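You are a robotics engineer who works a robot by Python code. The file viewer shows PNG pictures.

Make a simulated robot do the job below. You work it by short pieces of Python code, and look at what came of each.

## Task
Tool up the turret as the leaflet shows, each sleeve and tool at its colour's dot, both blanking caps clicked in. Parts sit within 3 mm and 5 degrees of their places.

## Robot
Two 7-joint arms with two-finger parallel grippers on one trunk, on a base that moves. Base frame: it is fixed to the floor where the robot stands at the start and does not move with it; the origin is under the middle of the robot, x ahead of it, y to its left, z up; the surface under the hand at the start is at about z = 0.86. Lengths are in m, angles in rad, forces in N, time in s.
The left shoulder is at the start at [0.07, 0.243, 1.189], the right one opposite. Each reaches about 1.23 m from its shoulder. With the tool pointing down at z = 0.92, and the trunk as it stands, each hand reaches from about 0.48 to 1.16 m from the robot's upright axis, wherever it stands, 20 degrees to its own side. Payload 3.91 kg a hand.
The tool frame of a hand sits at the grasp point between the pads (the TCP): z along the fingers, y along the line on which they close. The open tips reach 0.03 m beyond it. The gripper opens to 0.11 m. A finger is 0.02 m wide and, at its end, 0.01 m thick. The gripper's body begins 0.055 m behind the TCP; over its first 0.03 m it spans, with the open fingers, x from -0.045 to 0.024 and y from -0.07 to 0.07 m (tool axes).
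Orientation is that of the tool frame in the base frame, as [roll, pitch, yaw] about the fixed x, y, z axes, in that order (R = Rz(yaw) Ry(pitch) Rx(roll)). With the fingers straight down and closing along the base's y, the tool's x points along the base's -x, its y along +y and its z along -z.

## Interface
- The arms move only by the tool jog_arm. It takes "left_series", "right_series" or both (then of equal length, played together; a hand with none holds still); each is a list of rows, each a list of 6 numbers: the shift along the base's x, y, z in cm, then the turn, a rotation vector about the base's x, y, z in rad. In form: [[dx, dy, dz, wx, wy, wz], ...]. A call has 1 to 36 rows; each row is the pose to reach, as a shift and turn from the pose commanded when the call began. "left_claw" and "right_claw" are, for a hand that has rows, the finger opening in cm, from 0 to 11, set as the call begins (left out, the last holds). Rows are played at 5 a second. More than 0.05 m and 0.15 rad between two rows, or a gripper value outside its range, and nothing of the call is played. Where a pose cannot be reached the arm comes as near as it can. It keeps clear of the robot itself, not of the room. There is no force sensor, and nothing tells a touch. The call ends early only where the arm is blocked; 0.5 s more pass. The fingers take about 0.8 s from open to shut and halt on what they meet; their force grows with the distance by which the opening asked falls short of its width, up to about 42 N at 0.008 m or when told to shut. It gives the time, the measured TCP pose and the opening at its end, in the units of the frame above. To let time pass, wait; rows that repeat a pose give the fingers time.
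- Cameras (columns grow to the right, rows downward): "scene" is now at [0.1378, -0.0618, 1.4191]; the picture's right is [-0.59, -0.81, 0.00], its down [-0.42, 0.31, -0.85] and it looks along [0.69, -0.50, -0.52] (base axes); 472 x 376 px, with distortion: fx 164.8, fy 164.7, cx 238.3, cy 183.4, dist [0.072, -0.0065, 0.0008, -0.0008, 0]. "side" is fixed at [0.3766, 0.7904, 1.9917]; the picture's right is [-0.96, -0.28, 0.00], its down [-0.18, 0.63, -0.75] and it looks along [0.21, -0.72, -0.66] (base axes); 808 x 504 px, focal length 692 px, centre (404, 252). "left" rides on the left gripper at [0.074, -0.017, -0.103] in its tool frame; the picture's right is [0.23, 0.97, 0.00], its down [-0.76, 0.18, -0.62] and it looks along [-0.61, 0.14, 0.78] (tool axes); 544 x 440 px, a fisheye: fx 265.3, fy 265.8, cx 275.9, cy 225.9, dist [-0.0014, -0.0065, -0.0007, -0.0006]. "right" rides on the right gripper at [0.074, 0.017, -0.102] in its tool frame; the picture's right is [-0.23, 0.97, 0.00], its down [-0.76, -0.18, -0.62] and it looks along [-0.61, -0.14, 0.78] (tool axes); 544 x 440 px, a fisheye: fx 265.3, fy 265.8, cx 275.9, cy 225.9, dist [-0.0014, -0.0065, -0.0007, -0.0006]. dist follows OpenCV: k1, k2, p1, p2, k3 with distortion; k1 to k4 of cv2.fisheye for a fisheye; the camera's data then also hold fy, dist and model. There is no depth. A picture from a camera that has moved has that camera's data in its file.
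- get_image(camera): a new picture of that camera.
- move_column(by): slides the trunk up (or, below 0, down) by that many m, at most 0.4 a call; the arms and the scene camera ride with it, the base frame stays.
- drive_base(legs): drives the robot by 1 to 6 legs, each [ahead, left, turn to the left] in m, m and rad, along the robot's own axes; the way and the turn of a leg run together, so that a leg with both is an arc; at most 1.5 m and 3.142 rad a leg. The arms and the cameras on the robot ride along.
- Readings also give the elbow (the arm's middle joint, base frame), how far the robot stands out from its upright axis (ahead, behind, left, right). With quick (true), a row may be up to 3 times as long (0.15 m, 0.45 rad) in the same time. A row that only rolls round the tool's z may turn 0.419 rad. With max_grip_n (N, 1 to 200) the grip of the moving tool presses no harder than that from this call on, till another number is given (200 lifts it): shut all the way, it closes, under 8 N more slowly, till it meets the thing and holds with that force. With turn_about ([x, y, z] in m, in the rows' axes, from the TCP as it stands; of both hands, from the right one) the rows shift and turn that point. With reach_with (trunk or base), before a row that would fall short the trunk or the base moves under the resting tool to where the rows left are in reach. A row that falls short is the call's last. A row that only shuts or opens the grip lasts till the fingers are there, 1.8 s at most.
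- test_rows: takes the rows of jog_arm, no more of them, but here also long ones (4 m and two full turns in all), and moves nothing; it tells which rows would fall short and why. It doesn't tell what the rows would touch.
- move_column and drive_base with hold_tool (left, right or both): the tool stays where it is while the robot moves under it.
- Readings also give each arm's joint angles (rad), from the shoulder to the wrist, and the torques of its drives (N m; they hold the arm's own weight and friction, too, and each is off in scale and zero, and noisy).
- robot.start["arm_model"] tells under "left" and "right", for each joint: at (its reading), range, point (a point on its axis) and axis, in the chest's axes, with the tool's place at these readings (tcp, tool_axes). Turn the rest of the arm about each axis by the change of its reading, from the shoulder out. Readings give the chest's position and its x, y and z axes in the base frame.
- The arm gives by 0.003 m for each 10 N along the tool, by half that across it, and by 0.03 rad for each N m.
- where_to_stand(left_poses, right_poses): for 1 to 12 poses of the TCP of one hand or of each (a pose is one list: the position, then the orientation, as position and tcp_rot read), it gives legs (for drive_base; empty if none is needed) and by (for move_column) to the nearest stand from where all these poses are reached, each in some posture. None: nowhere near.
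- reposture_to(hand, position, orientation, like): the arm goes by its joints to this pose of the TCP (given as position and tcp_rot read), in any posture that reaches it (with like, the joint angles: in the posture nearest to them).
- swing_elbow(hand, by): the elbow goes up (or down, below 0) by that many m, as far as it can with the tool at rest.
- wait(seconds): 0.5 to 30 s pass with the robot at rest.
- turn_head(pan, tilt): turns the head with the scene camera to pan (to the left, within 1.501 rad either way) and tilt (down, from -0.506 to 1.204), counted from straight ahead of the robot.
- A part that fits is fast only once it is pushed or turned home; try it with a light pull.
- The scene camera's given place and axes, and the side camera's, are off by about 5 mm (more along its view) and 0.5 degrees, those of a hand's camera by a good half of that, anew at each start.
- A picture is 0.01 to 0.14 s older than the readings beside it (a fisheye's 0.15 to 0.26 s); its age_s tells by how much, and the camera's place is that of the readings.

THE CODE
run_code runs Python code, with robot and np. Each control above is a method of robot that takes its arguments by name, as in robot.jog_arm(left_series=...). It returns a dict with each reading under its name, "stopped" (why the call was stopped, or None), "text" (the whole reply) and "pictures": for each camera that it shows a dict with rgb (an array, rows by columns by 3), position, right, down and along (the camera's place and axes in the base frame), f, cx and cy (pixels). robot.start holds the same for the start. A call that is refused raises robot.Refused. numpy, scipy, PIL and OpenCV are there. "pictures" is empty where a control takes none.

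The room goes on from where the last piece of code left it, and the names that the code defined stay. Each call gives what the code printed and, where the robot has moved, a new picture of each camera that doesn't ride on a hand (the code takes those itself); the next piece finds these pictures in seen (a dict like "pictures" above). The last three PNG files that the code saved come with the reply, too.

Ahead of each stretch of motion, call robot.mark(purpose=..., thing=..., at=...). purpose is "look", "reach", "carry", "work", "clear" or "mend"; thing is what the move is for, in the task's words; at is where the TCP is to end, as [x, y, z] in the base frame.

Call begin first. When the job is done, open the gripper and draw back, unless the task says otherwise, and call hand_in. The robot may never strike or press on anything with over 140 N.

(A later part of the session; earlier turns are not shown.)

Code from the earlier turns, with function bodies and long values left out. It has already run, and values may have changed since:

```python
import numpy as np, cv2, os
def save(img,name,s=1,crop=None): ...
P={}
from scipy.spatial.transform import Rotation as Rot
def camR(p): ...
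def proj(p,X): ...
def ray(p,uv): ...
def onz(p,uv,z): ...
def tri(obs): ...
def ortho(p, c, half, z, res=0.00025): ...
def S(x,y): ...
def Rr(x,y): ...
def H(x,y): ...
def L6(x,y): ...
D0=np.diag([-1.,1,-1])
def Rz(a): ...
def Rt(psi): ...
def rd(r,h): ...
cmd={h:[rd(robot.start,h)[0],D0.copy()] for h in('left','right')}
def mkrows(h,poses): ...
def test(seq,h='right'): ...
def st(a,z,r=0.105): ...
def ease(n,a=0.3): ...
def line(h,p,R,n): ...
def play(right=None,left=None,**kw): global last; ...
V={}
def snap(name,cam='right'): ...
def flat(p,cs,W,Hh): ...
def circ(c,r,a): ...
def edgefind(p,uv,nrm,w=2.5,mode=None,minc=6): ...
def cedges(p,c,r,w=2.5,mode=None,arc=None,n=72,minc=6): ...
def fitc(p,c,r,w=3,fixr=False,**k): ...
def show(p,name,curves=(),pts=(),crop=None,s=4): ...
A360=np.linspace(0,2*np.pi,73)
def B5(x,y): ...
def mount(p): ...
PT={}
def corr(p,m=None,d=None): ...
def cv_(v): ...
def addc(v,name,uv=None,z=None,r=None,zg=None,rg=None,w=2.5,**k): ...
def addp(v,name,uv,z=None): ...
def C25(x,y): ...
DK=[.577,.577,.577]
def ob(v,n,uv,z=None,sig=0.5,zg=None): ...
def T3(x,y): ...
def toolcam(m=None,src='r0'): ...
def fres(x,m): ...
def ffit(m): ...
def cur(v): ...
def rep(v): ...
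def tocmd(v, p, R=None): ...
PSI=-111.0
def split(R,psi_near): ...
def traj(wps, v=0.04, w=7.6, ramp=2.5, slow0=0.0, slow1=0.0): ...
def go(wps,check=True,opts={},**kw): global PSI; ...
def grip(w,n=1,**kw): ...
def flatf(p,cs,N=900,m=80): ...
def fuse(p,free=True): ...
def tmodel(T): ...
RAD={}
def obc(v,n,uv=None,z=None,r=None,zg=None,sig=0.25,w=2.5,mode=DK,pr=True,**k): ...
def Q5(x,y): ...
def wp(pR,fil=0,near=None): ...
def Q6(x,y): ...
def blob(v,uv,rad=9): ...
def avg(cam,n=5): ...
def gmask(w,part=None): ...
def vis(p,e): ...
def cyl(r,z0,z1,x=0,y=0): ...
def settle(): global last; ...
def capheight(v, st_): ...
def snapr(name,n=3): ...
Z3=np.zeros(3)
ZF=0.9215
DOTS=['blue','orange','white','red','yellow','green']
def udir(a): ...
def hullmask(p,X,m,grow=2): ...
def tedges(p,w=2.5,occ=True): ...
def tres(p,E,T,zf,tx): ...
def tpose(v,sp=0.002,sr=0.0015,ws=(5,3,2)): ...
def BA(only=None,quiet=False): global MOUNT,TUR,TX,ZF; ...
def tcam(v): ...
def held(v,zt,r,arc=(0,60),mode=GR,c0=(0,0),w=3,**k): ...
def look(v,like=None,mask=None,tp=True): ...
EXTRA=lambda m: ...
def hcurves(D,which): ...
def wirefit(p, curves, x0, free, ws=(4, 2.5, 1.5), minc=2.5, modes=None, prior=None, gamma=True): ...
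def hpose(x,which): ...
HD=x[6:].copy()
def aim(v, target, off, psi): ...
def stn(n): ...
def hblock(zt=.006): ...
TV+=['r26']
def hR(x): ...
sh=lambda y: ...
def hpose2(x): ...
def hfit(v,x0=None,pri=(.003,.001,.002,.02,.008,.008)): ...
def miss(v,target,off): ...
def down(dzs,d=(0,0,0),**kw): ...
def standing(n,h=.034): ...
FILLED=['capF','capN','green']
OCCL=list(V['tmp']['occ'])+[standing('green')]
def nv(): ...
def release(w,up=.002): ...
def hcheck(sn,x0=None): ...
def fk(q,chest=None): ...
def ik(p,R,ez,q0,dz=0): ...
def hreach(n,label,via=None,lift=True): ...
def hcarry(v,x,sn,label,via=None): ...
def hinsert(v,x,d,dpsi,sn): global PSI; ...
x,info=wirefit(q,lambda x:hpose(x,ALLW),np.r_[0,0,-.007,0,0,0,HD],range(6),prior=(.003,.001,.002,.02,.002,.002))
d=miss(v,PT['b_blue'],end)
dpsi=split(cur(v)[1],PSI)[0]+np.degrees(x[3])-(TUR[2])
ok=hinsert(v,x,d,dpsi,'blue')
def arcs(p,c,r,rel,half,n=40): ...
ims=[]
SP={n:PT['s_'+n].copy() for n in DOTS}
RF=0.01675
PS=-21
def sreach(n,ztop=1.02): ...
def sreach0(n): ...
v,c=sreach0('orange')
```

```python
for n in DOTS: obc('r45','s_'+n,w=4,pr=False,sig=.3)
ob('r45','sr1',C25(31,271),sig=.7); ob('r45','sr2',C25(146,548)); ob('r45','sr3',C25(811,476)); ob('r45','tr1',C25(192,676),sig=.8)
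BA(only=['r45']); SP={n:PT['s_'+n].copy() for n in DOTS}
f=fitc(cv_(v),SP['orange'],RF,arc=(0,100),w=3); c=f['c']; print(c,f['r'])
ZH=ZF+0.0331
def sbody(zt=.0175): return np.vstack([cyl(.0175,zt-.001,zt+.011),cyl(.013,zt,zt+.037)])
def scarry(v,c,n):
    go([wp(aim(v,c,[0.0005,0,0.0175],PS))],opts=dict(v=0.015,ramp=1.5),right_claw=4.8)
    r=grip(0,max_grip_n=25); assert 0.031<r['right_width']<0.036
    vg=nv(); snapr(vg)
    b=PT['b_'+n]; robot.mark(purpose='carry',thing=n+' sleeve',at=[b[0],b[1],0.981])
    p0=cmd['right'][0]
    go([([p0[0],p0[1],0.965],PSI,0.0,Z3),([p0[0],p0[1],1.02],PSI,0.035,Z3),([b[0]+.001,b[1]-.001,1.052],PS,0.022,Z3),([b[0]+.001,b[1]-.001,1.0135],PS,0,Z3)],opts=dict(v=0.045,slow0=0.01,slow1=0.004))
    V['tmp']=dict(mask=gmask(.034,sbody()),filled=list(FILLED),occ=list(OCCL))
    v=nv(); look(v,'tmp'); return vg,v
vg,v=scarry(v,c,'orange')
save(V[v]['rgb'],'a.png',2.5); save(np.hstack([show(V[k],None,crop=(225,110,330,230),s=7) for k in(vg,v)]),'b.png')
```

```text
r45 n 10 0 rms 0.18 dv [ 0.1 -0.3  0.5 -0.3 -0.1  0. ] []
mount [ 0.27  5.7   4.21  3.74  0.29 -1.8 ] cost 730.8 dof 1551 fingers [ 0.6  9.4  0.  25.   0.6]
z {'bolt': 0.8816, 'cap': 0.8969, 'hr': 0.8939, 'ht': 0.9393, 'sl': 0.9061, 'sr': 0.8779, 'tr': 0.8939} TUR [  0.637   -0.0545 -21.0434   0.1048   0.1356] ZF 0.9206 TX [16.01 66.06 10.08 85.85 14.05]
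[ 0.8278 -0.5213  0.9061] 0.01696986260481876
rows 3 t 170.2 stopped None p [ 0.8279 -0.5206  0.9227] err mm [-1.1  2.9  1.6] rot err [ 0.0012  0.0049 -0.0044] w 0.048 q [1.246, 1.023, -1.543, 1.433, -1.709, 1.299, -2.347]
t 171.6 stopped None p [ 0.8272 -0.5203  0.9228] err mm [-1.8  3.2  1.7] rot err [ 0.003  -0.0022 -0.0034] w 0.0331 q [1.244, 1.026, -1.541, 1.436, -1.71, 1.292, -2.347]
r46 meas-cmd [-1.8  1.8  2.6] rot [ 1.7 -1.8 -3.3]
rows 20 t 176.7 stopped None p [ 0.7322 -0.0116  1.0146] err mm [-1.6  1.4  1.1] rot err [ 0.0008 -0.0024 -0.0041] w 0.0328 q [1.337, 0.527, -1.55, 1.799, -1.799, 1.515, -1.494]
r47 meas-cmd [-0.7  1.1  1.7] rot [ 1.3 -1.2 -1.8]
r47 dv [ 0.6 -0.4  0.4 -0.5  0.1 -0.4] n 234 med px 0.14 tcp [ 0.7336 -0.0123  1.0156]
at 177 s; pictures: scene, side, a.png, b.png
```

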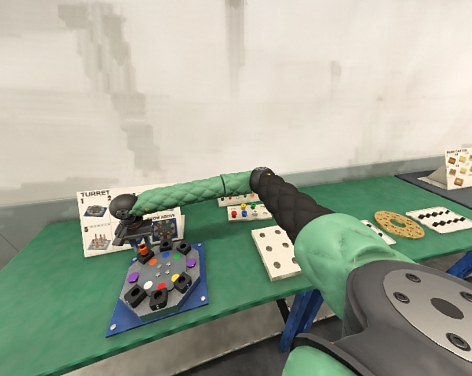

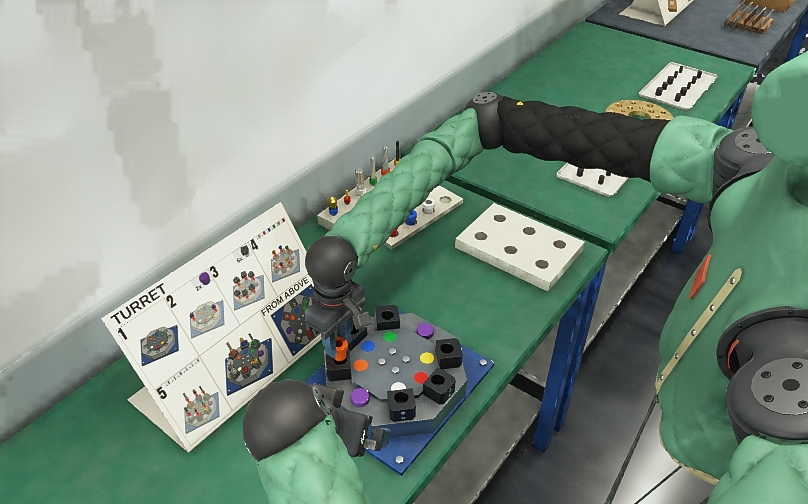

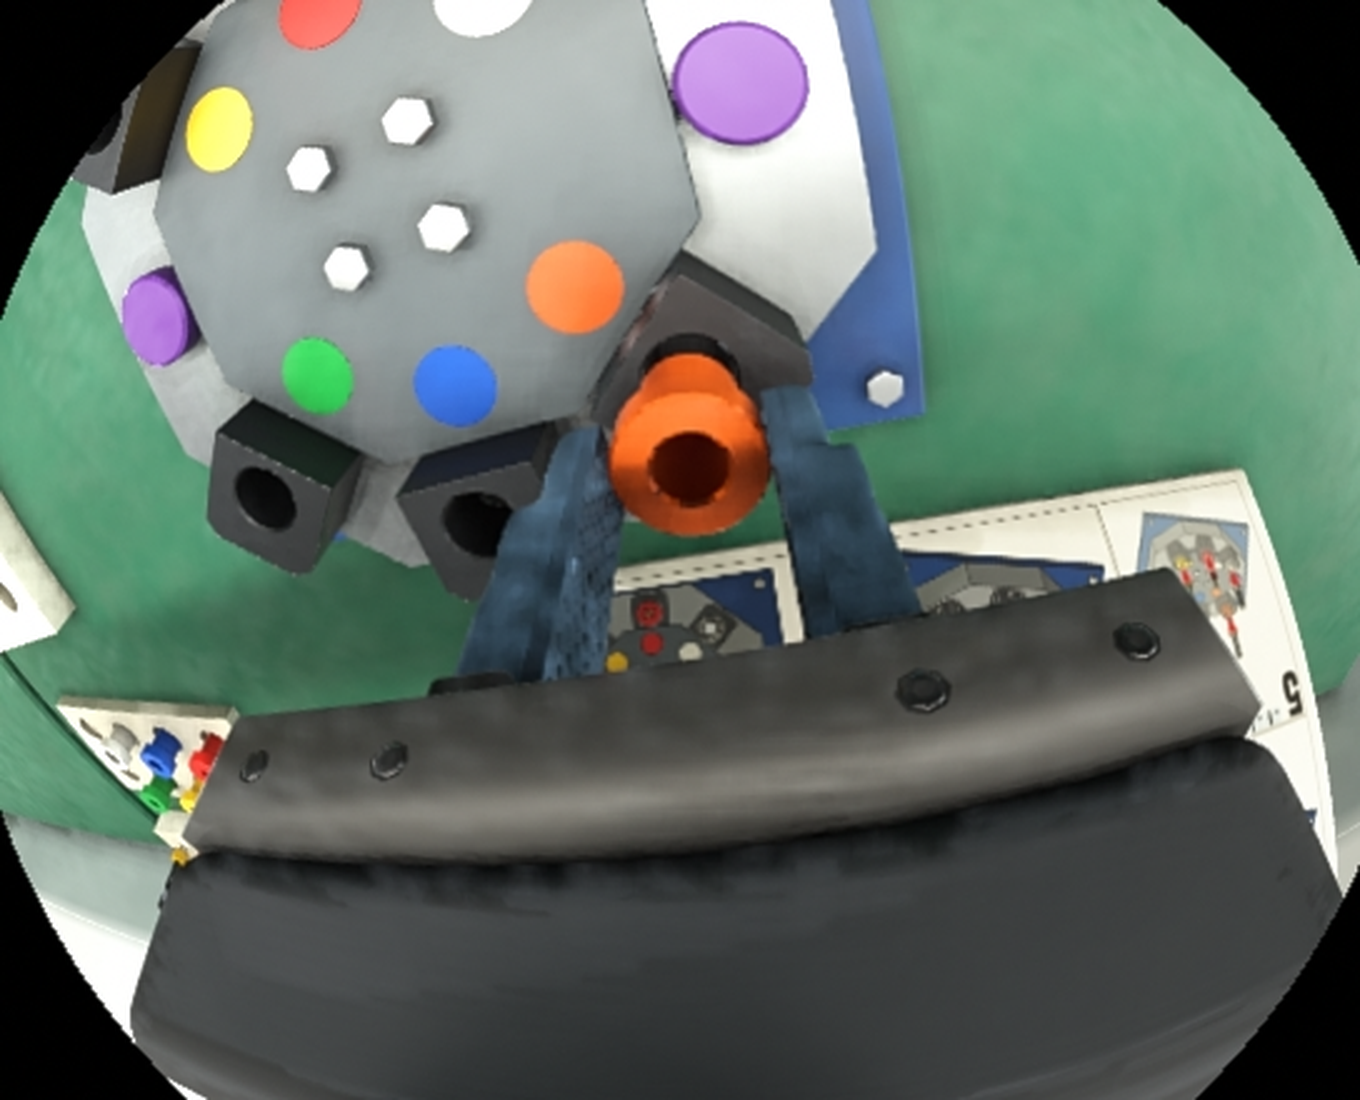

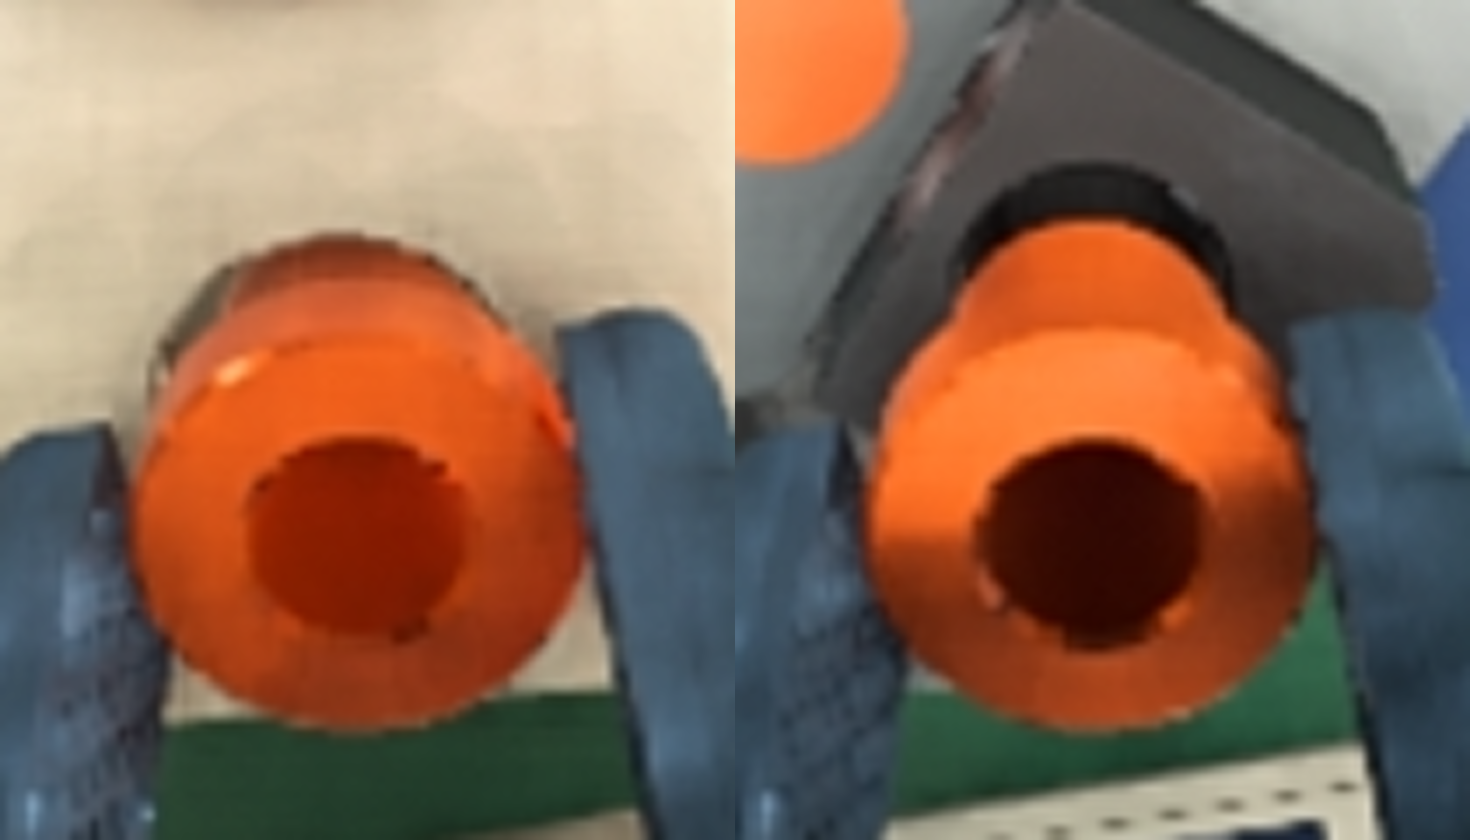

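```python
def holder_now(v,n,free=(0,1,3)):
    p=cv_(v); b,a=stn(n); W=['back','left','right','front','cl','cr']
    cf=lambda x:hpose(x,W)+[arcs(p,x[:3],HD[5],180,75,30)]
    x,info=wirefit(p,cf,np.r_[b[:2],ZH,np.radians(a),0,0,HD],list(free),ws=(2.5,2,1.5),prior=[.001,.001,.001,.03][:len(free)] if len(free)==4 else [.001,.001,.03])
    print(n,'holder',x[:3],'vs bore',np.round((x[:2]-b[:2])*1e3,2),'yaw off %.2f'%(np.degrees(x[3])-a),info['by']); return x,info,cf
for n in('green','blue'): holder_now(v,n,(0,1,2,3))
xh,info,cf=holder_now(v,'orange')
p=cv_(v); e=cedges(p,xh[:3],HD[5],2,DK,arc=(180,70)); g=fitc(p,xh[:3],HD[5],w=2,mode=DK,arc=(180,65),fixr=True); print('mouth only',g['c'],g['rms'])
q=tcam(v); q.pop('mask',None)
def scur(y):  # x,y,z(top), RF, L, rb, tilt x, tilt y
    R=Rot.from_rotvec([y[6],y[7],0]).as_matrix(); A=lambda r,z,c,h,n=40:circ([0,0,z],r,np.radians(np.linspace(c-h,c+h,n)))@R.T+y[:3]
    return [A(y[3],0,-14,80,60),A(y[5],-y[4],166,55)]
y,i2=wirefit(q,scur,[0,0,-.0175,.0169,.036,.0125,0,0],[0,1,3,4],ws=(4,2.5,1.5)); print(y,i2['med'])
y2,i2=wirefit(q,scur,y,[0,1,3,4,5],ws=(2,1.5)); print(y2,i2['med'])
pa,Ra=cur(vg); print('zt from grasp',pa[2]-SP['orange'][2])
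im=show(p,None,curves=cf(xh),crop=(225,90,335,230),s=7); im2=show(q,None,curves=scur(y),crop=(225,90,335,230),s=7); save(np.hstack([im,im2]),'a.png')
```

```text
green holder [ 0.6794 -0.1518  0.9528] vs bore [-0.13 -1.45] yaw off 0.73 [(20, -0.3), (17, 0.14), (20, -0.13), (20, -0.06), (5, -0.09), (5, 0.1), (30, -0.41)]
blue holder [ 0.735  -0.0919  0.9541] vs bore [0.19 0.28] yaw off 0.18 [(16, -0.16), (0, None), (13, 0.03), (0, None), (0, None), (0, None), (9, -0.67)]
orange holder [ 0.733  -0.0119  0.9537] vs bore [0.18 0.09] yaw off 0.30 [(17, -0.06), (20, -0.08), (0, None), (0, None), (2, 0.62), (0, None), (15, -0.06)]
mouth only [ 0.733  -0.0121  0.9537] 0.11574102932880606
[ 0.0011 -0.0005 -0.0175  0.0167  0.037   0.0125  0.      0.    ] 0.20111961294445468
[ 0.0011 -0.0005 -0.0175  0.0167  0.0365  0.0127  0.      0.    ] 0.19921236892991437
zt from grasp 0.01753659850947442
at 177 s; pictures: a.png
```

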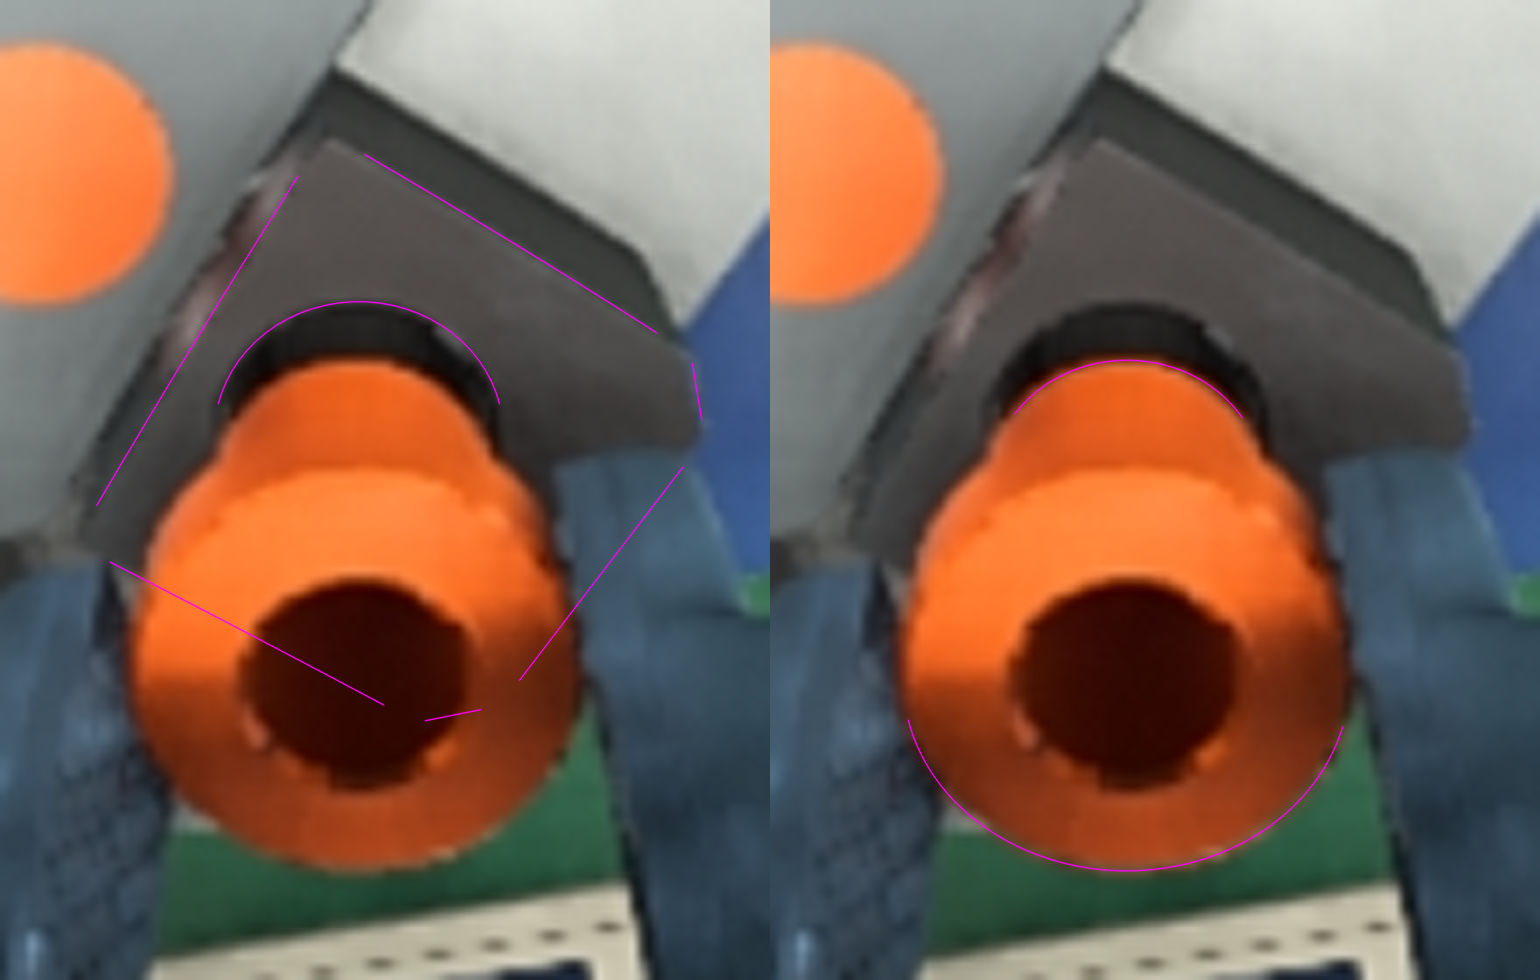

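```python
SL=0.0367
def sinsert(v,d,n,y):
    p0,R0=cmd['right']; dd=np.array([-d[0],-d[1],0]); g=d[2]
    r=play(right=[(p0+dd+[0,0,-z],R0) for z in(max(g-.004,.001),g-.001,g+.003,g+.007)])
    ez=r['right_position'][2]-cmd['right'][0][2]
    if ez>0.0042: print('BLOCKED'); return False
    ez=down([.007,.015,.020,.022])
    v2=nv(); look(v2,v); d2=miss(v2,np.r_[PT['b_'+n][:2],ZH],D0@(y[:3]+[0,0,-.010]))
    save(V[v2]['rgb'],'b.png',3,(130,40,430,270)); return d2[2]<0.0012
end=D0@(y[:3]+[0,0,-SL]); d=miss(v,xh[:3],end)
ok=sinsert(v,d,'orange',y); print(ok)
```

```text
r47 part - target, mm [ 1.52 -1.21  7.71] tilt mrad [ 0.8 -1.1] psi -21.13
t 178.5 stopped None p [ 0.7315 -0.0095  0.9996] err mm [-0.8  2.3  0.8] rot err [-0.0029 -0.0032 -0.0031] w 0.0328 q [1.323, 0.52, -1.562, 1.794, -1.817, 1.504, -1.492]
t 179.4 stopped None p [ 0.7323 -0.0103  0.98  ] err mm [0.  1.5 3.2] rot err [ 0.0001 -0.0043 -0.0011] w 0.0332 q [1.304, 0.518, -1.573, 1.782, -1.84, 1.484, -1.497]
r48 meas-cmd [-0.   0.9  3.8] rot [-1.5 -3.7 -2.7]
r48 dv [ 0.2 -0.5  0.3 -0.6 -0.2 -0. ] n 201 med px 0.15 tcp [ 0.7325 -0.0114  0.981 ]
r48 part - target, mm [ 0.61 -0.29 -0.25] tilt mrad [-2.2 -3.8] psi -21.16
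True
at 180 s; pictures: scene, side, b.png
```

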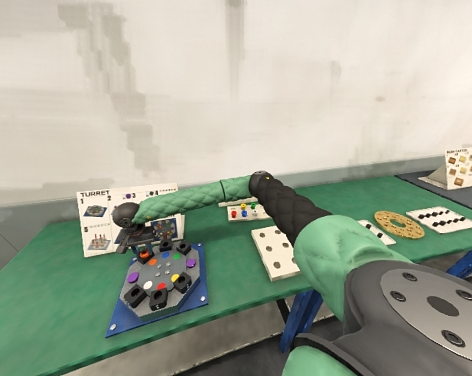

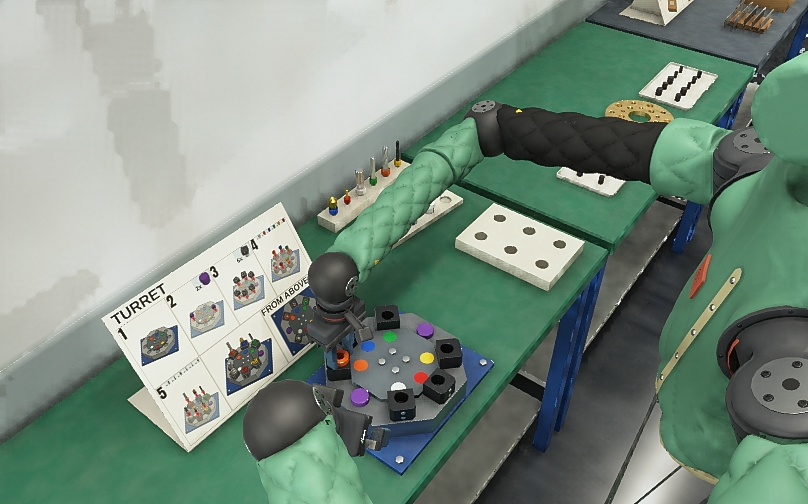

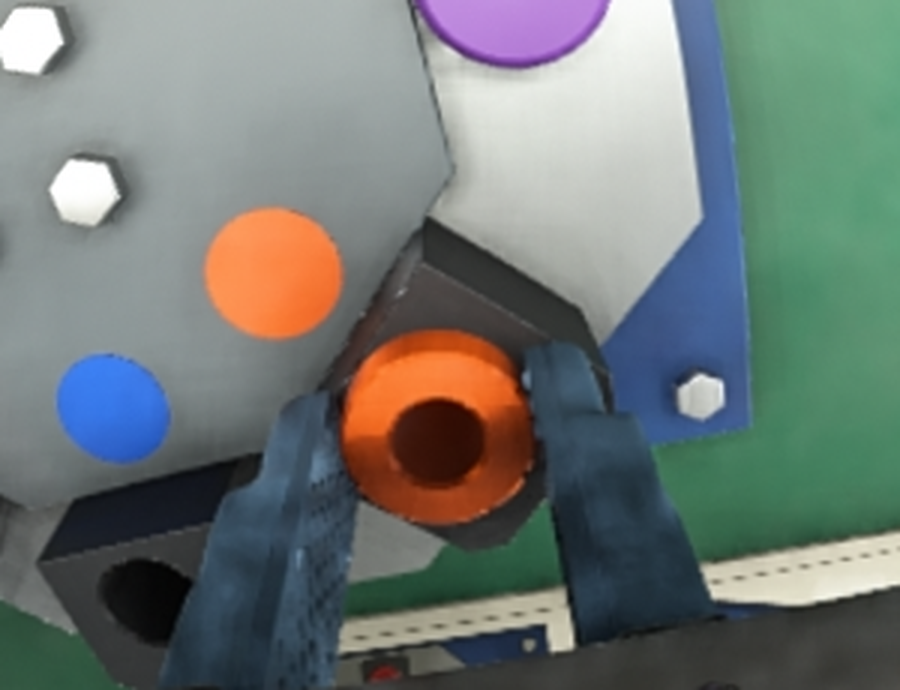

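```python
def sleeve_occ(n): return np.vstack([circ(np.r_[PT['b_'+n][:2],ZH+z],.0175,A360) for z in(0,.011)])
OCCL.append(sleeve_occ('orange'))
def sreach(n):
    h=SP[n]; robot.mark(purpose='reach',thing=n+' sleeve',at=[h[0],h[1],0.924])
    p0=cmd['right'][0]
    go([([p0[0],p0[1],1.018],PSI,0.018,Z3),([h[0]+.0008,h[1]-.002,1.0],PS,0.045,Z3),([h[0]+.0008,h[1]-.002,0.944],PS,0,Z3)],opts=dict(v=0.045))
    v=nv(); look(v,tp=False); p=cv_(v)
    f=fitc(p,h,RF,arc=(0,100),w=5); g=fitc(p,f['c'],RAD['s_'+n],w=2.5,mode=DK)
    print(n,'outer',f['c'],round(f['r'],5),round(f['rms'],2),'inner',g['c'],round(g['r'],5),'known',h)
    c=f['c'] if (abs(f['r']-.0169)<.0005 and np.linalg.norm(f['c']-g['c'])<.001) else g['c']
    assert np.linalg.norm(c-h)<.003
    return v,c
def scarry(v,c,n):
    go([wp(aim(v,c,[0.0005,0,0.0175],PS))],opts=dict(v=0.015,ramp=1.5))
    r=grip(0,max_grip_n=25); assert 0.031<r['right_width']<0.036
    vg=nv(); snapr(vg)
    b=PT['b_'+n]; robot.mark(purpose='carry',thing=n+' sleeve',at=[b[0],b[1],0.981])
    p0=cmd['right'][0]
    go([([p0[0],p0[1],0.965],PSI,0.0,Z3),([p0[0],p0[1],1.03],PSI,0.035,Z3),([b[0]+.0003,b[1]-.0008,1.05],PS,0.022,Z3),([b[0]+.0003,b[1]-.0008,1.0125],PS,0,Z3)],opts=dict(v=0.045,slow0=0.01,slow1=0.004))
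    V['tmp']=dict(mask=gmask(.034,sbody()),filled=list(FILLED),occ=list(OCCL))
    v=nv(); look(v,'tmp'); return vg,v
def smeasure(vg,v,n):
    xh,info,cf=holder_now(v,n); q=tcam(v); q.pop('mask',None)
    zt=0.5*(cur(vg)[0][2]-SP[n][2])+0.5*0.0175
    y,i2=wirefit(q,scur,[0,0,-zt,.01675,SL,.0125,0,0],[0,1,2,6,7],ws=(4,2.5,1.5),prior=[.003,.001,.0005,.005,.005]); print('zt %.4f'%zt,y,'med %.2f'%i2['med'],i2['by'])
    end=D0@(y[:3]+Rot.from_rotvec([y[6],y[7],0]).apply([0,0,-SL])); d=miss(v,xh[:3],end)
    save(np.hstack([show(cv_(v),None,curves=cf(xh),crop=(215,80,345,230),s=5),show(q,None,curves=scur(y),crop=(215,80,345,230),s=5)]),'a.png'); return d,y
def snext(prev,n):
    robot.mark(purpose='clear',thing=prev+' sleeve',at=[*PT['b_'+prev][:2],1.015]); release(4.8,up=.002)
    v,c=sreach(n); vg,v=scarry(v,c,n); d,y=smeasure(vg,v,n); return v,d,y
v,d,y=snext('orange','red')
```

```text
t 180.6 stopped None p [ 0.731 -0.009  0.98 ] err mm [-1.3  2.8  1.2] rot err [-0.0017  0.0028 -0.0021] w 0.0481 q [1.302, 0.517, -1.573, 1.777, -1.833, 1.485, -1.501]
rows 15 t 184.8 stopped None p [ 0.7739 -0.491   0.9447] err mm [-0.5  3.4  0.7] rot err [-0.0013  0.0037 -0.0031] w 0.0481 q [1.248, 1.101, -1.545, 1.623, -1.737, 1.312, -2.232]
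r49 meas-cmd [-0.4  1.8  1.8] rot [ 0.1  2.7 -2.3]
red outer [ 0.7743 -0.4926  0.9062] 0.01692 0.1 inner [ 0.7743 -0.4923  0.9062] 0.00431 known [ 0.7736 -0.4924  0.9062]
rows 3 t 186.4 stopped None p [ 0.7756 -0.4926  0.9233] err mm [0.4 2.  1.5] rot err [ 0.0005  0.003  -0.0032] w 0.0481 q [1.223, 1.089, -1.55, 1.602, -1.747, 1.286, -2.236]
t 187.5 stopped None p [ 0.7751 -0.4929  0.9236] err mm [-0.1  1.7  1.8] rot err [ 0.0005  0.003  -0.0032] w 0.0332 q [1.223, 1.089, -1.55, 1.602, -1.745, 1.286, -2.238]
r50 meas-cmd [-0.9  1.4  2. ] rot [ 0.9  3.6 -3.6]
rows 20 t 192.5 stopped None p [ 0.5387 -0.0166  1.0153] err mm [-0.8  1.1  2.8] rot err [ 0.0012  0.0049 -0.0031] w 0.0332 q [1.281, 0.604, -1.597, 2.215, -1.88, 1.56, -1.159]
r51 meas-cmd [0.1 0.6 3.5] rot [-0.1  5.7 -2. ]
r51 dv [ 0.3 -0.2 -1.2  0.2 -0.1 -0.3] n 100 med px 0.17 tcp [ 0.5399 -0.0173  1.0148]
red holder [ 0.5398 -0.0174  0.9537] vs bore [ 0.61 -0.45] yaw off -0.08 [(0, None), (10, -0.0), (10, 0.01), (18, -0.03), (5, -0.78), (4, 0.31), (11, -0.23)]
zt 0.0176 [ 0.0002 -0.0003 -0.0183  0.0168  0.0367  0.0125  0.0029 -0.0069] med 0.13 [(60, 0.02), (40, -0.05)]
r51 part - target, mm [ 0.13 -0.33  6.11] tilt mrad [0.1 5.6] psi -21.13
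at 193 s; pictures: scene, side, a.png
```

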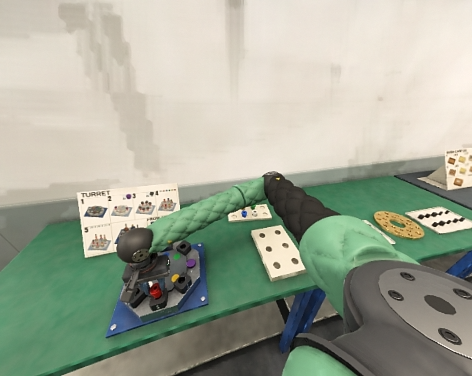

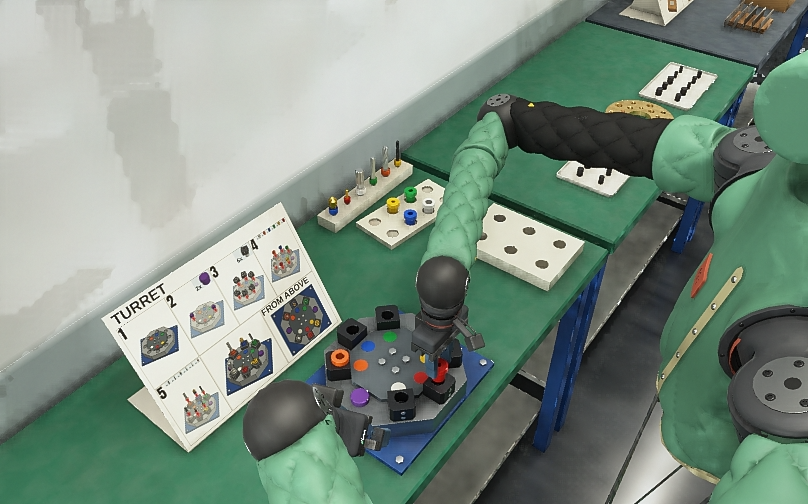

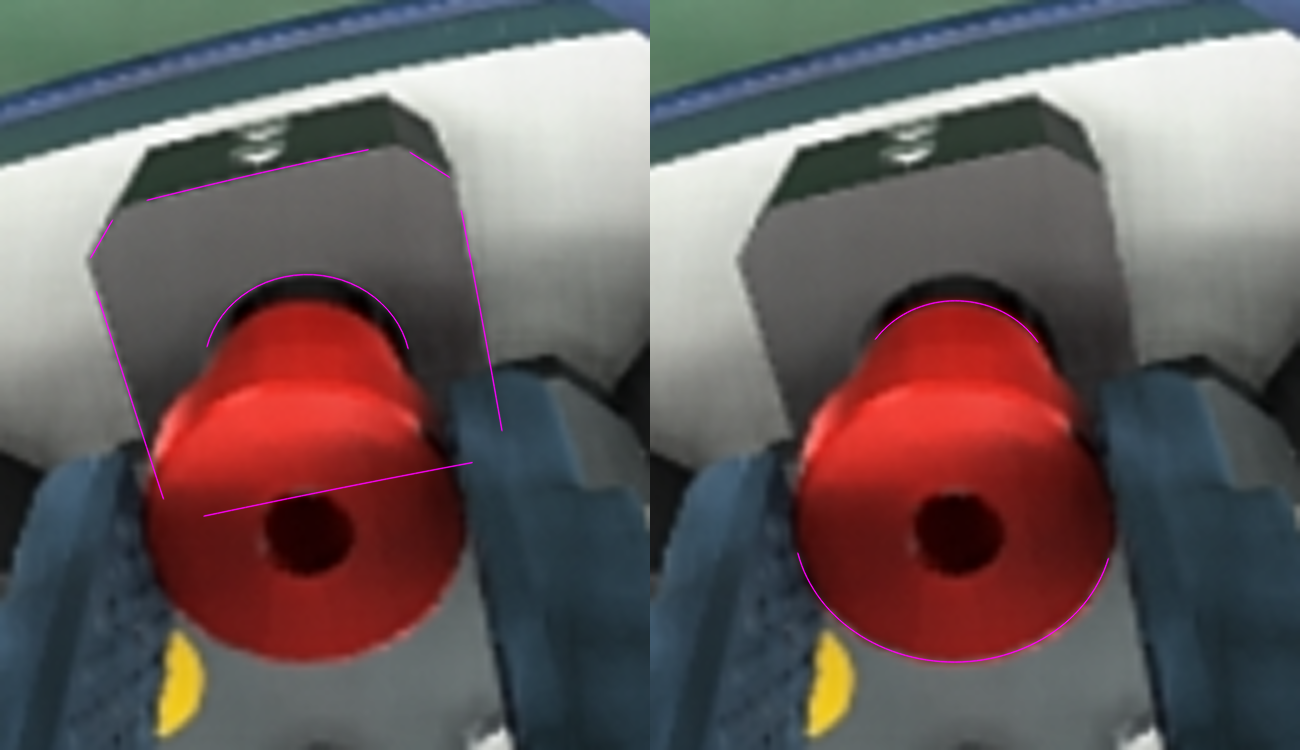

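```python
ok=sinsert(v,d,'red',y); print(ok)
if ok: OCCL.append(sleeve_occ('red')); v,d,y=snext('red','blue')
```

```text
t 194.2 stopped None p [ 0.5388 -0.0162  1.0003] err mm [-0.5  1.2  0.9] rot err [-0.0008  0.0024 -0.0011] w 0.0332 q [1.267, 0.604, -1.609, 2.206, -1.904, 1.55, -1.161]
t 195.4 stopped None p [ 0.5381 -0.0158  0.9807] err mm [-1.2  1.6  3.3] rot err [-0.0008  0.0024 -0.0011] w 0.0332 q [1.244, 0.6, -1.628, 2.192, -1.936, 1.532, -1.169]
r52 meas-cmd [-1.   1.   4.1] rot [-2.3  0.8 -0.7]
r52 dv [ 1.1 -0.8 -0.1  0.1 -0.2 -0.4] n 105 med px 0.15 tcp [ 0.5394 -0.0171  0.9814]
r52 part - target, mm [ 0.22 -0.66 -0.66] tilt mrad [-2.2  0.6] psi -21.07
True
t 196.6 stopped None p [ 0.5386 -0.0156  0.9797] err mm [-0.7  1.8  0.3] rot err [-0.003   0.0022 -0.0011] w 0.048 q [1.244, 0.6, -1.628, 2.192, -1.936, 1.534, -1.168]
rows 17 t 201.2 stopped None p [ 0.7394 -0.5468  0.943 ] err mm [-2.3  2.7 -1. ] rot err [-0.0011  0.0015 -0.0011] w 0.048 q [1.278, 1.196, -1.599, 1.653, -1.71, 1.278, -2.295]
r53 meas-cmd [-0.8  2.9  0.5] rot [-1.4  1.3 -0.5]
blue outer [ 0.7405 -0.5476  0.9061] 0.01687 0.09 inner [ 0.7405 -0.5474  0.9061] 0.00729 known [ 0.7409 -0.5475  0.9061]
rows 3 t 203.3 stopped None p [ 0.7413 -0.5486  0.9248] err mm [-0.5  2.   1.7] rot err [-0.0011  0.0015 -0.0013] w 0.048 q [1.253, 1.187, -1.602, 1.634, -1.719, 1.25, -2.3]
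t 204.5 stopped None p [ 0.7414 -0.5486  0.9246] err mm [-0.4  2.   1.5] rot err [0.0003 0.0052 0.0007] w 0.0328 q [1.253, 1.185, -1.602, 1.63, -1.717, 1.253, -2.304]
r54 meas-cmd [0.  0.9 1.8] rot [-0.5  6.2  0.6]
rows 18 t 209.2 stopped None p [ 0.7347 -0.0903  1.0139] err mm [-0.5  2.7  1.4] rot err [ 0.0018  0.0004 -0.0011] w 0.0328 q [1.356, 0.658, -1.576, 1.85, -1.778, 1.482, -1.574]
r55 meas-cmd [-0.3  1.3  2.3] rot [ 2.2  0.5 -0.7]
r55 dv [-0.1 -0.3 -0.3 -0.3  0.1  0.5] n 207 med px 0.10 tcp [ 0.7347 -0.0919  1.0145]
blue holder [ 0.7351 -0.0922  0.9537] vs bore [ 0.21 -0.03] yaw off 0.42 [(20, -0.1), (8, -0.02), (8, -0.01), (0, None), (0, None), (0, None), (4, -0.23)]
zt 0.0182 [ 0.0001 -0.0001 -0.0185  0.0168  0.0367  0.0125  0.0063 -0.0033] med 0.21 [(54, -0.02), (40, -0.01)]
r55 part - target, mm [-0.16  0.43  5.6 ] tilt mrad [1.9 0.7] psi -21.01
at 210 s; pictures: scene, side, b.png, a.png
```

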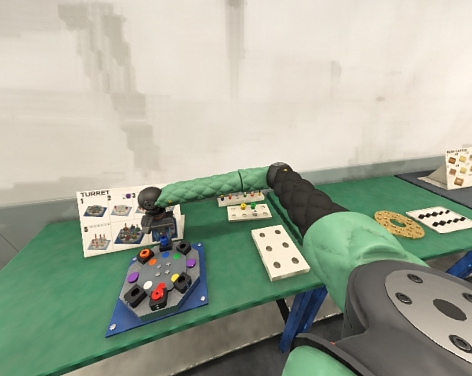

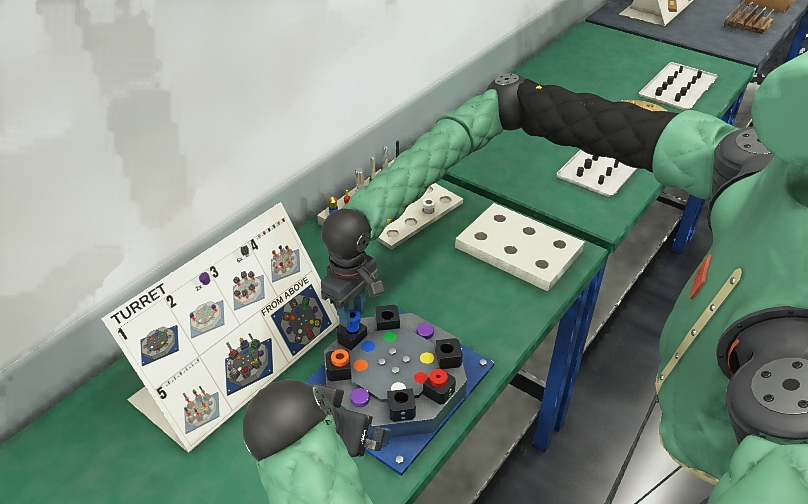

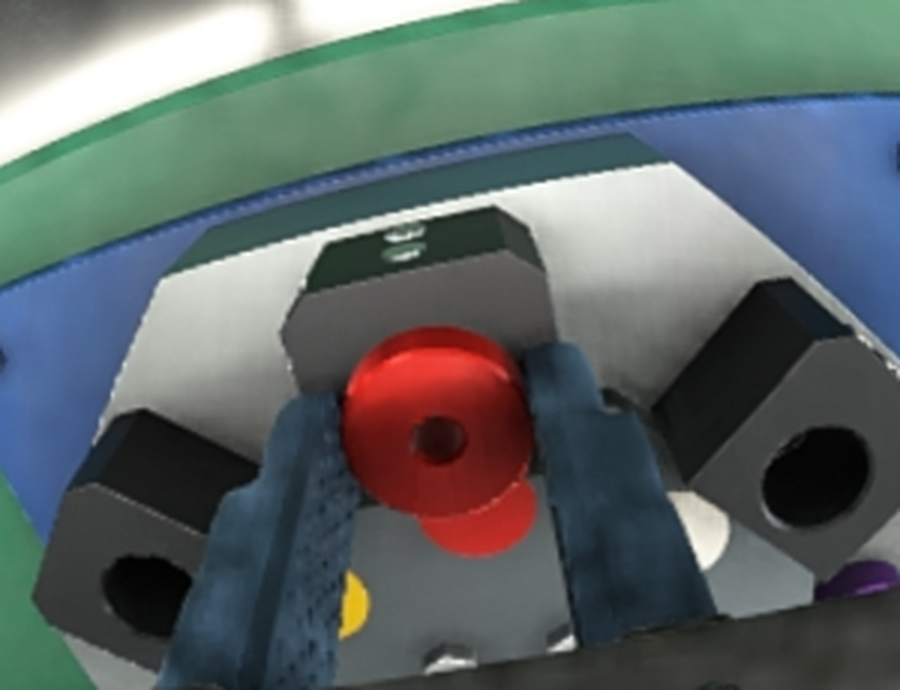

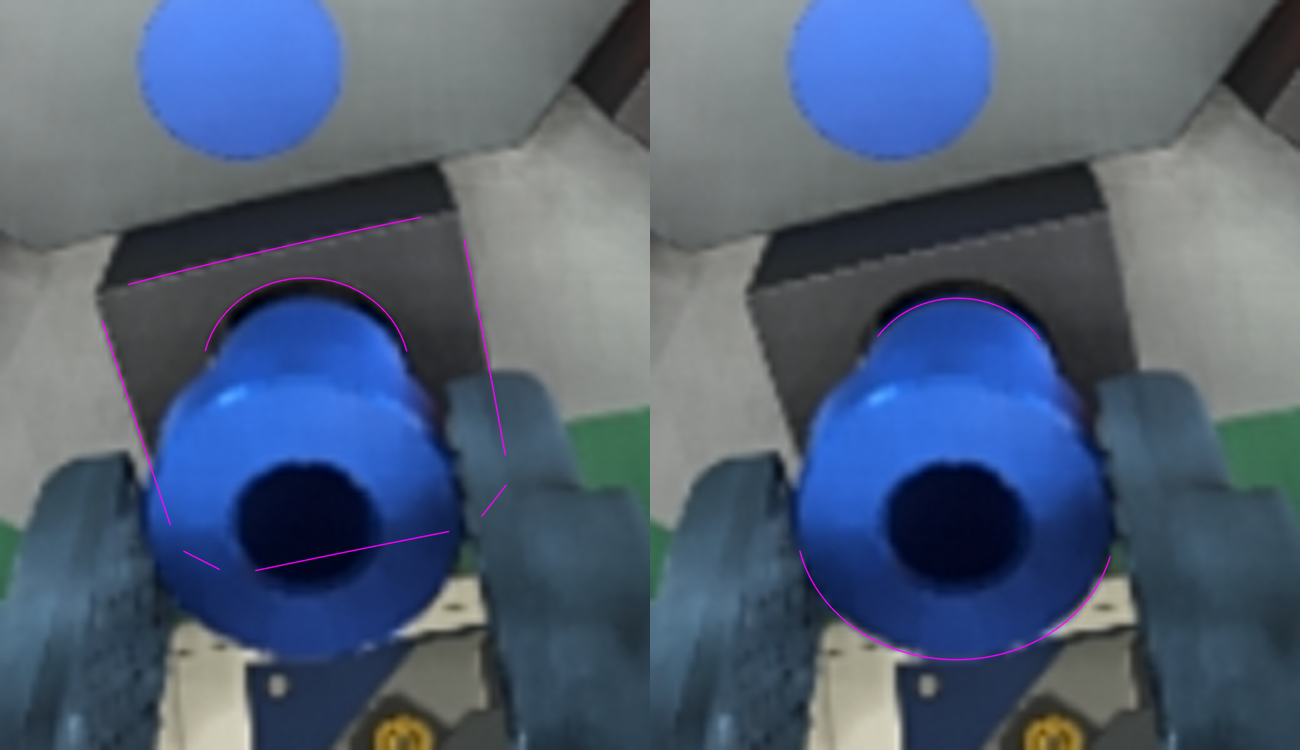

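```python
ok=sinsert(v,d,'blue',y); print(ok)
if ok: OCCL.append(sleeve_occ('blue')); v,d,y=snext('blue','yellow')
```

```text
t 210.9 stopped None p [ 0.7325 -0.0925  1.0001] err mm [-2.8  0.9  0.2] rot err [ 0.0011 -0.0015 -0.0011] w 0.0328 q [1.342, 0.658, -1.583, 1.843, -1.794, 1.468, -1.576]
t 211.7 stopped None p [ 0.734  -0.0924  0.9821] err mm [-1.3  1.   4.2] rot err [ 0.0011 -0.0015 -0.0011] w 0.0328 q [1.323, 0.653, -1.592, 1.831, -1.813, 1.449, -1.581]
r56 meas-cmd [-1.   0.8  4.4] rot [ 0.4 -0.8 -0.6]
r56 dv [ 0.7  0.1  0.5  0.4 -0.2  0.5] n 184 med px 0.11 tcp [ 0.735  -0.0925  0.9828]
r56 part - target, mm [ 0.22 -0.38  0.63] tilt mrad [ 0.7 -1. ] psi -21.01
True
t 212.8 stopped None p [ 0.7324 -0.0911  0.9801] err mm [-2.9  2.3  0.2] rot err [-0.0021  0.0019 -0.0021] w 0.0478 q [1.321, 0.653, -1.593, 1.829, -1.813, 1.45, -1.581]
rows 15 t 216.8 stopped None p [ 0.7974 -0.5838  0.9444] err mm [-0.1  1.4  0.4] rot err [-0.0002  0.0011 -0.0021] w 0.0478 q [1.265, 1.122, -1.557, 1.461, -1.677, 1.292, -2.423]
r57 meas-cmd [0.5 0.8 0.8] rot [ 0.7  1.8 -1. ]
yellow outer [ 0.7973 -0.5842  0.9061] 0.01673 0.13 inner [ 0.7973 -0.5836  0.9061] 0.00546 known [ 0.7967 -0.5832  0.9061]
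rows 3 t 218.4 stopped None p [ 0.7958 -0.5828  0.9242] err mm [-1.5  2.4  1.4] rot err [-0.0002  0.0011 -0.0026] w 0.0478 q [1.241, 1.112, -1.56, 1.445, -1.684, 1.265, -2.424]
t 219.5 stopped None p [ 0.7958 -0.5829  0.9247] err mm [-1.5  2.3  1.9] rot err [ 0.002   0.0035 -0.0016] w 0.0329 q [1.241, 1.112, -1.56, 1.443, -1.682, 1.265, -2.428]
r58 meas-cmd [-0.7  2.6  1.8] rot [ 3.3  4.5 -0.5]
rows 20 t 224.6 stopped None p [ 0.539  -0.0959  1.0134] err mm [-2.5  2.   0.9] rot err [ 0.0016  0.0058 -0.0011] w 0.0329 q [1.292, 0.771, -1.613, 2.272, -1.88, 1.518, -1.262]
r59 meas-cmd [-1.2  0.9  1.4] rot [ 0.7  5.  -0.5]
r59 dv [ 0.9  0.8  0.1  0.1 -0.1  0.5] n 172 med px 0.11 tcp [ 0.5413 -0.0962  1.0139]
yellow holder [ 0.5406 -0.0972  0.9537] vs bore [-0.63 -0.06] yaw off 0.20 [(0, None), (0, None), (20, 0.02), (19, 0.95), (3, 0.55), (5, -0.57), (1, -0.7)]
zt 0.0180 [ 0.0011 -0.0002 -0.0187  0.0168  0.0367  0.0125 -0.0045 -0.0018] med 0.17 [(60, -0.05), (40, 0.01)]
r59 part - target, mm [1.37 0.21 4.78] tilt mrad [0.9 5. ] psi -21.00
at 225 s; pictures: scene, side, b.png, a.png
```

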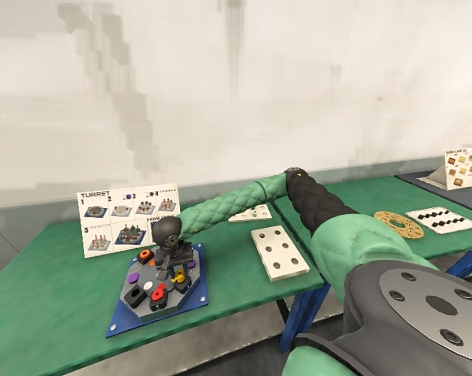

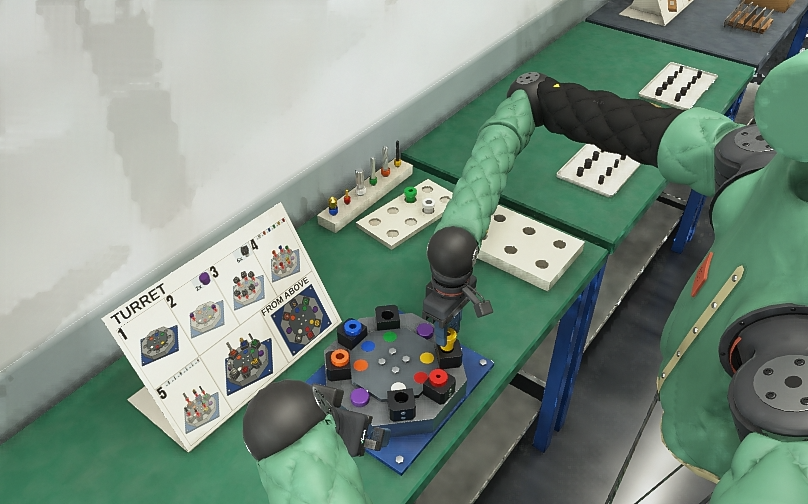

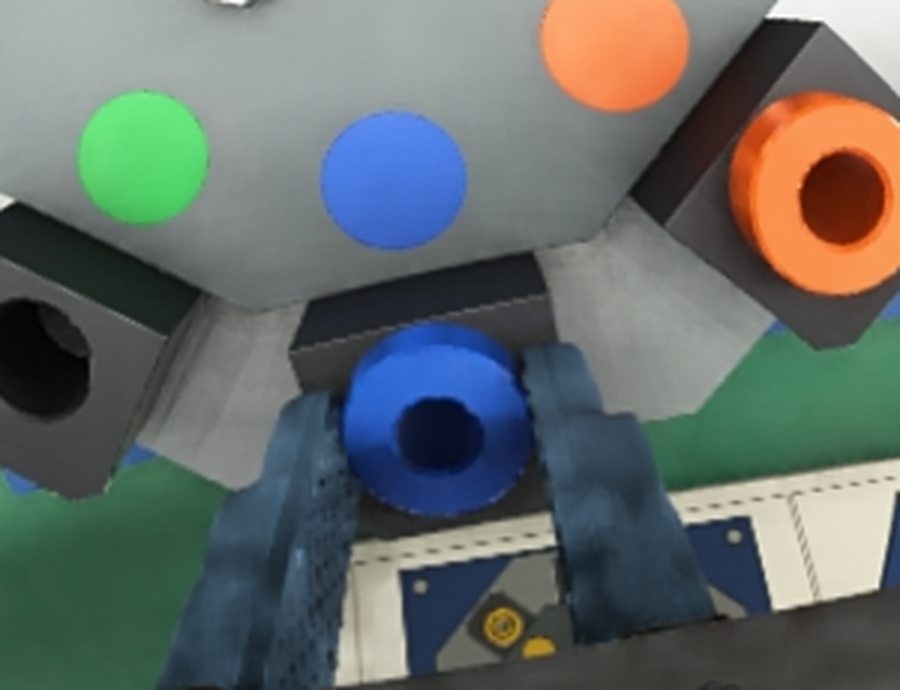

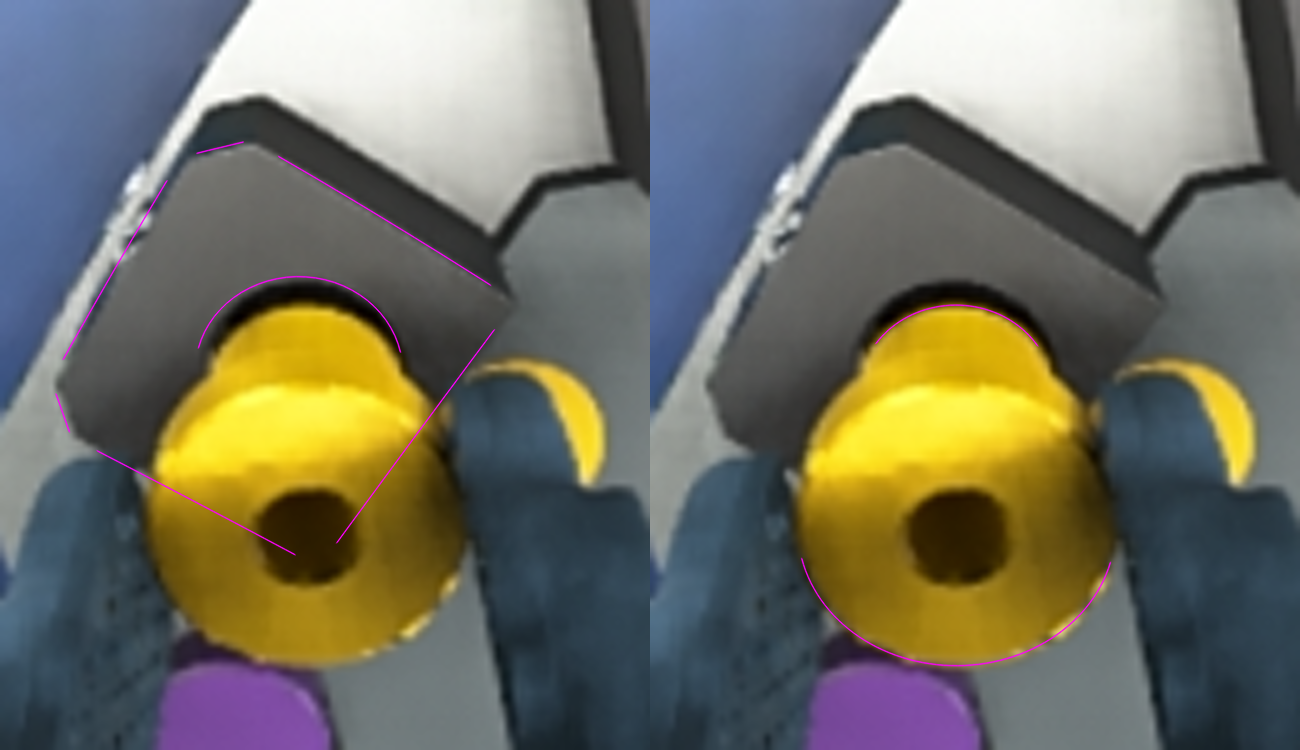

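```python
def mouth(v,n,half=62):
    p=dict(cv_(v)); p.pop('mask',None); c=np.r_[PT['b_'+n][:2],ZH]
    x,info=wirefit(p,lambda x:[arcs(p,x,HD[5],180,half,40)],c,[0,1],ws=(1.6,1.3,1.2),modes=None,prior=[.0007,.0007]); print('mouth',x,'vs bore',np.round((x-c)[:2]*1e3,2),info['med'],info['by']); return x,p,info
xm,p,info=mouth(v,'yellow')
end=D0@(y[:3]+Rot.from_rotvec([y[6],y[7],0]).apply([0,0,-SL])); d=miss(v,xm,end); miss(v,np.r_[PT['b_yellow'][:2],ZH],end)
show(p,'a.png',curves=[arcs(p,xm,HD[5],180,90)],pts=[info['e']],crop=(245,120,305,170),s=14)
```

```text
mouth [ 0.5415 -0.0971  0.9537] vs bore [0.26 0.04] 0.10563476149155401 [(39, -0.01)]
r59 part - target, mm [0.48 0.11 4.78] tilt mrad [0.9 5. ] psi -21.00
r59 part - target, mm [0.74 0.15 4.78] tilt mrad [0.9 5. ] psi -21.00
at 225 s; pictures: a.png
```

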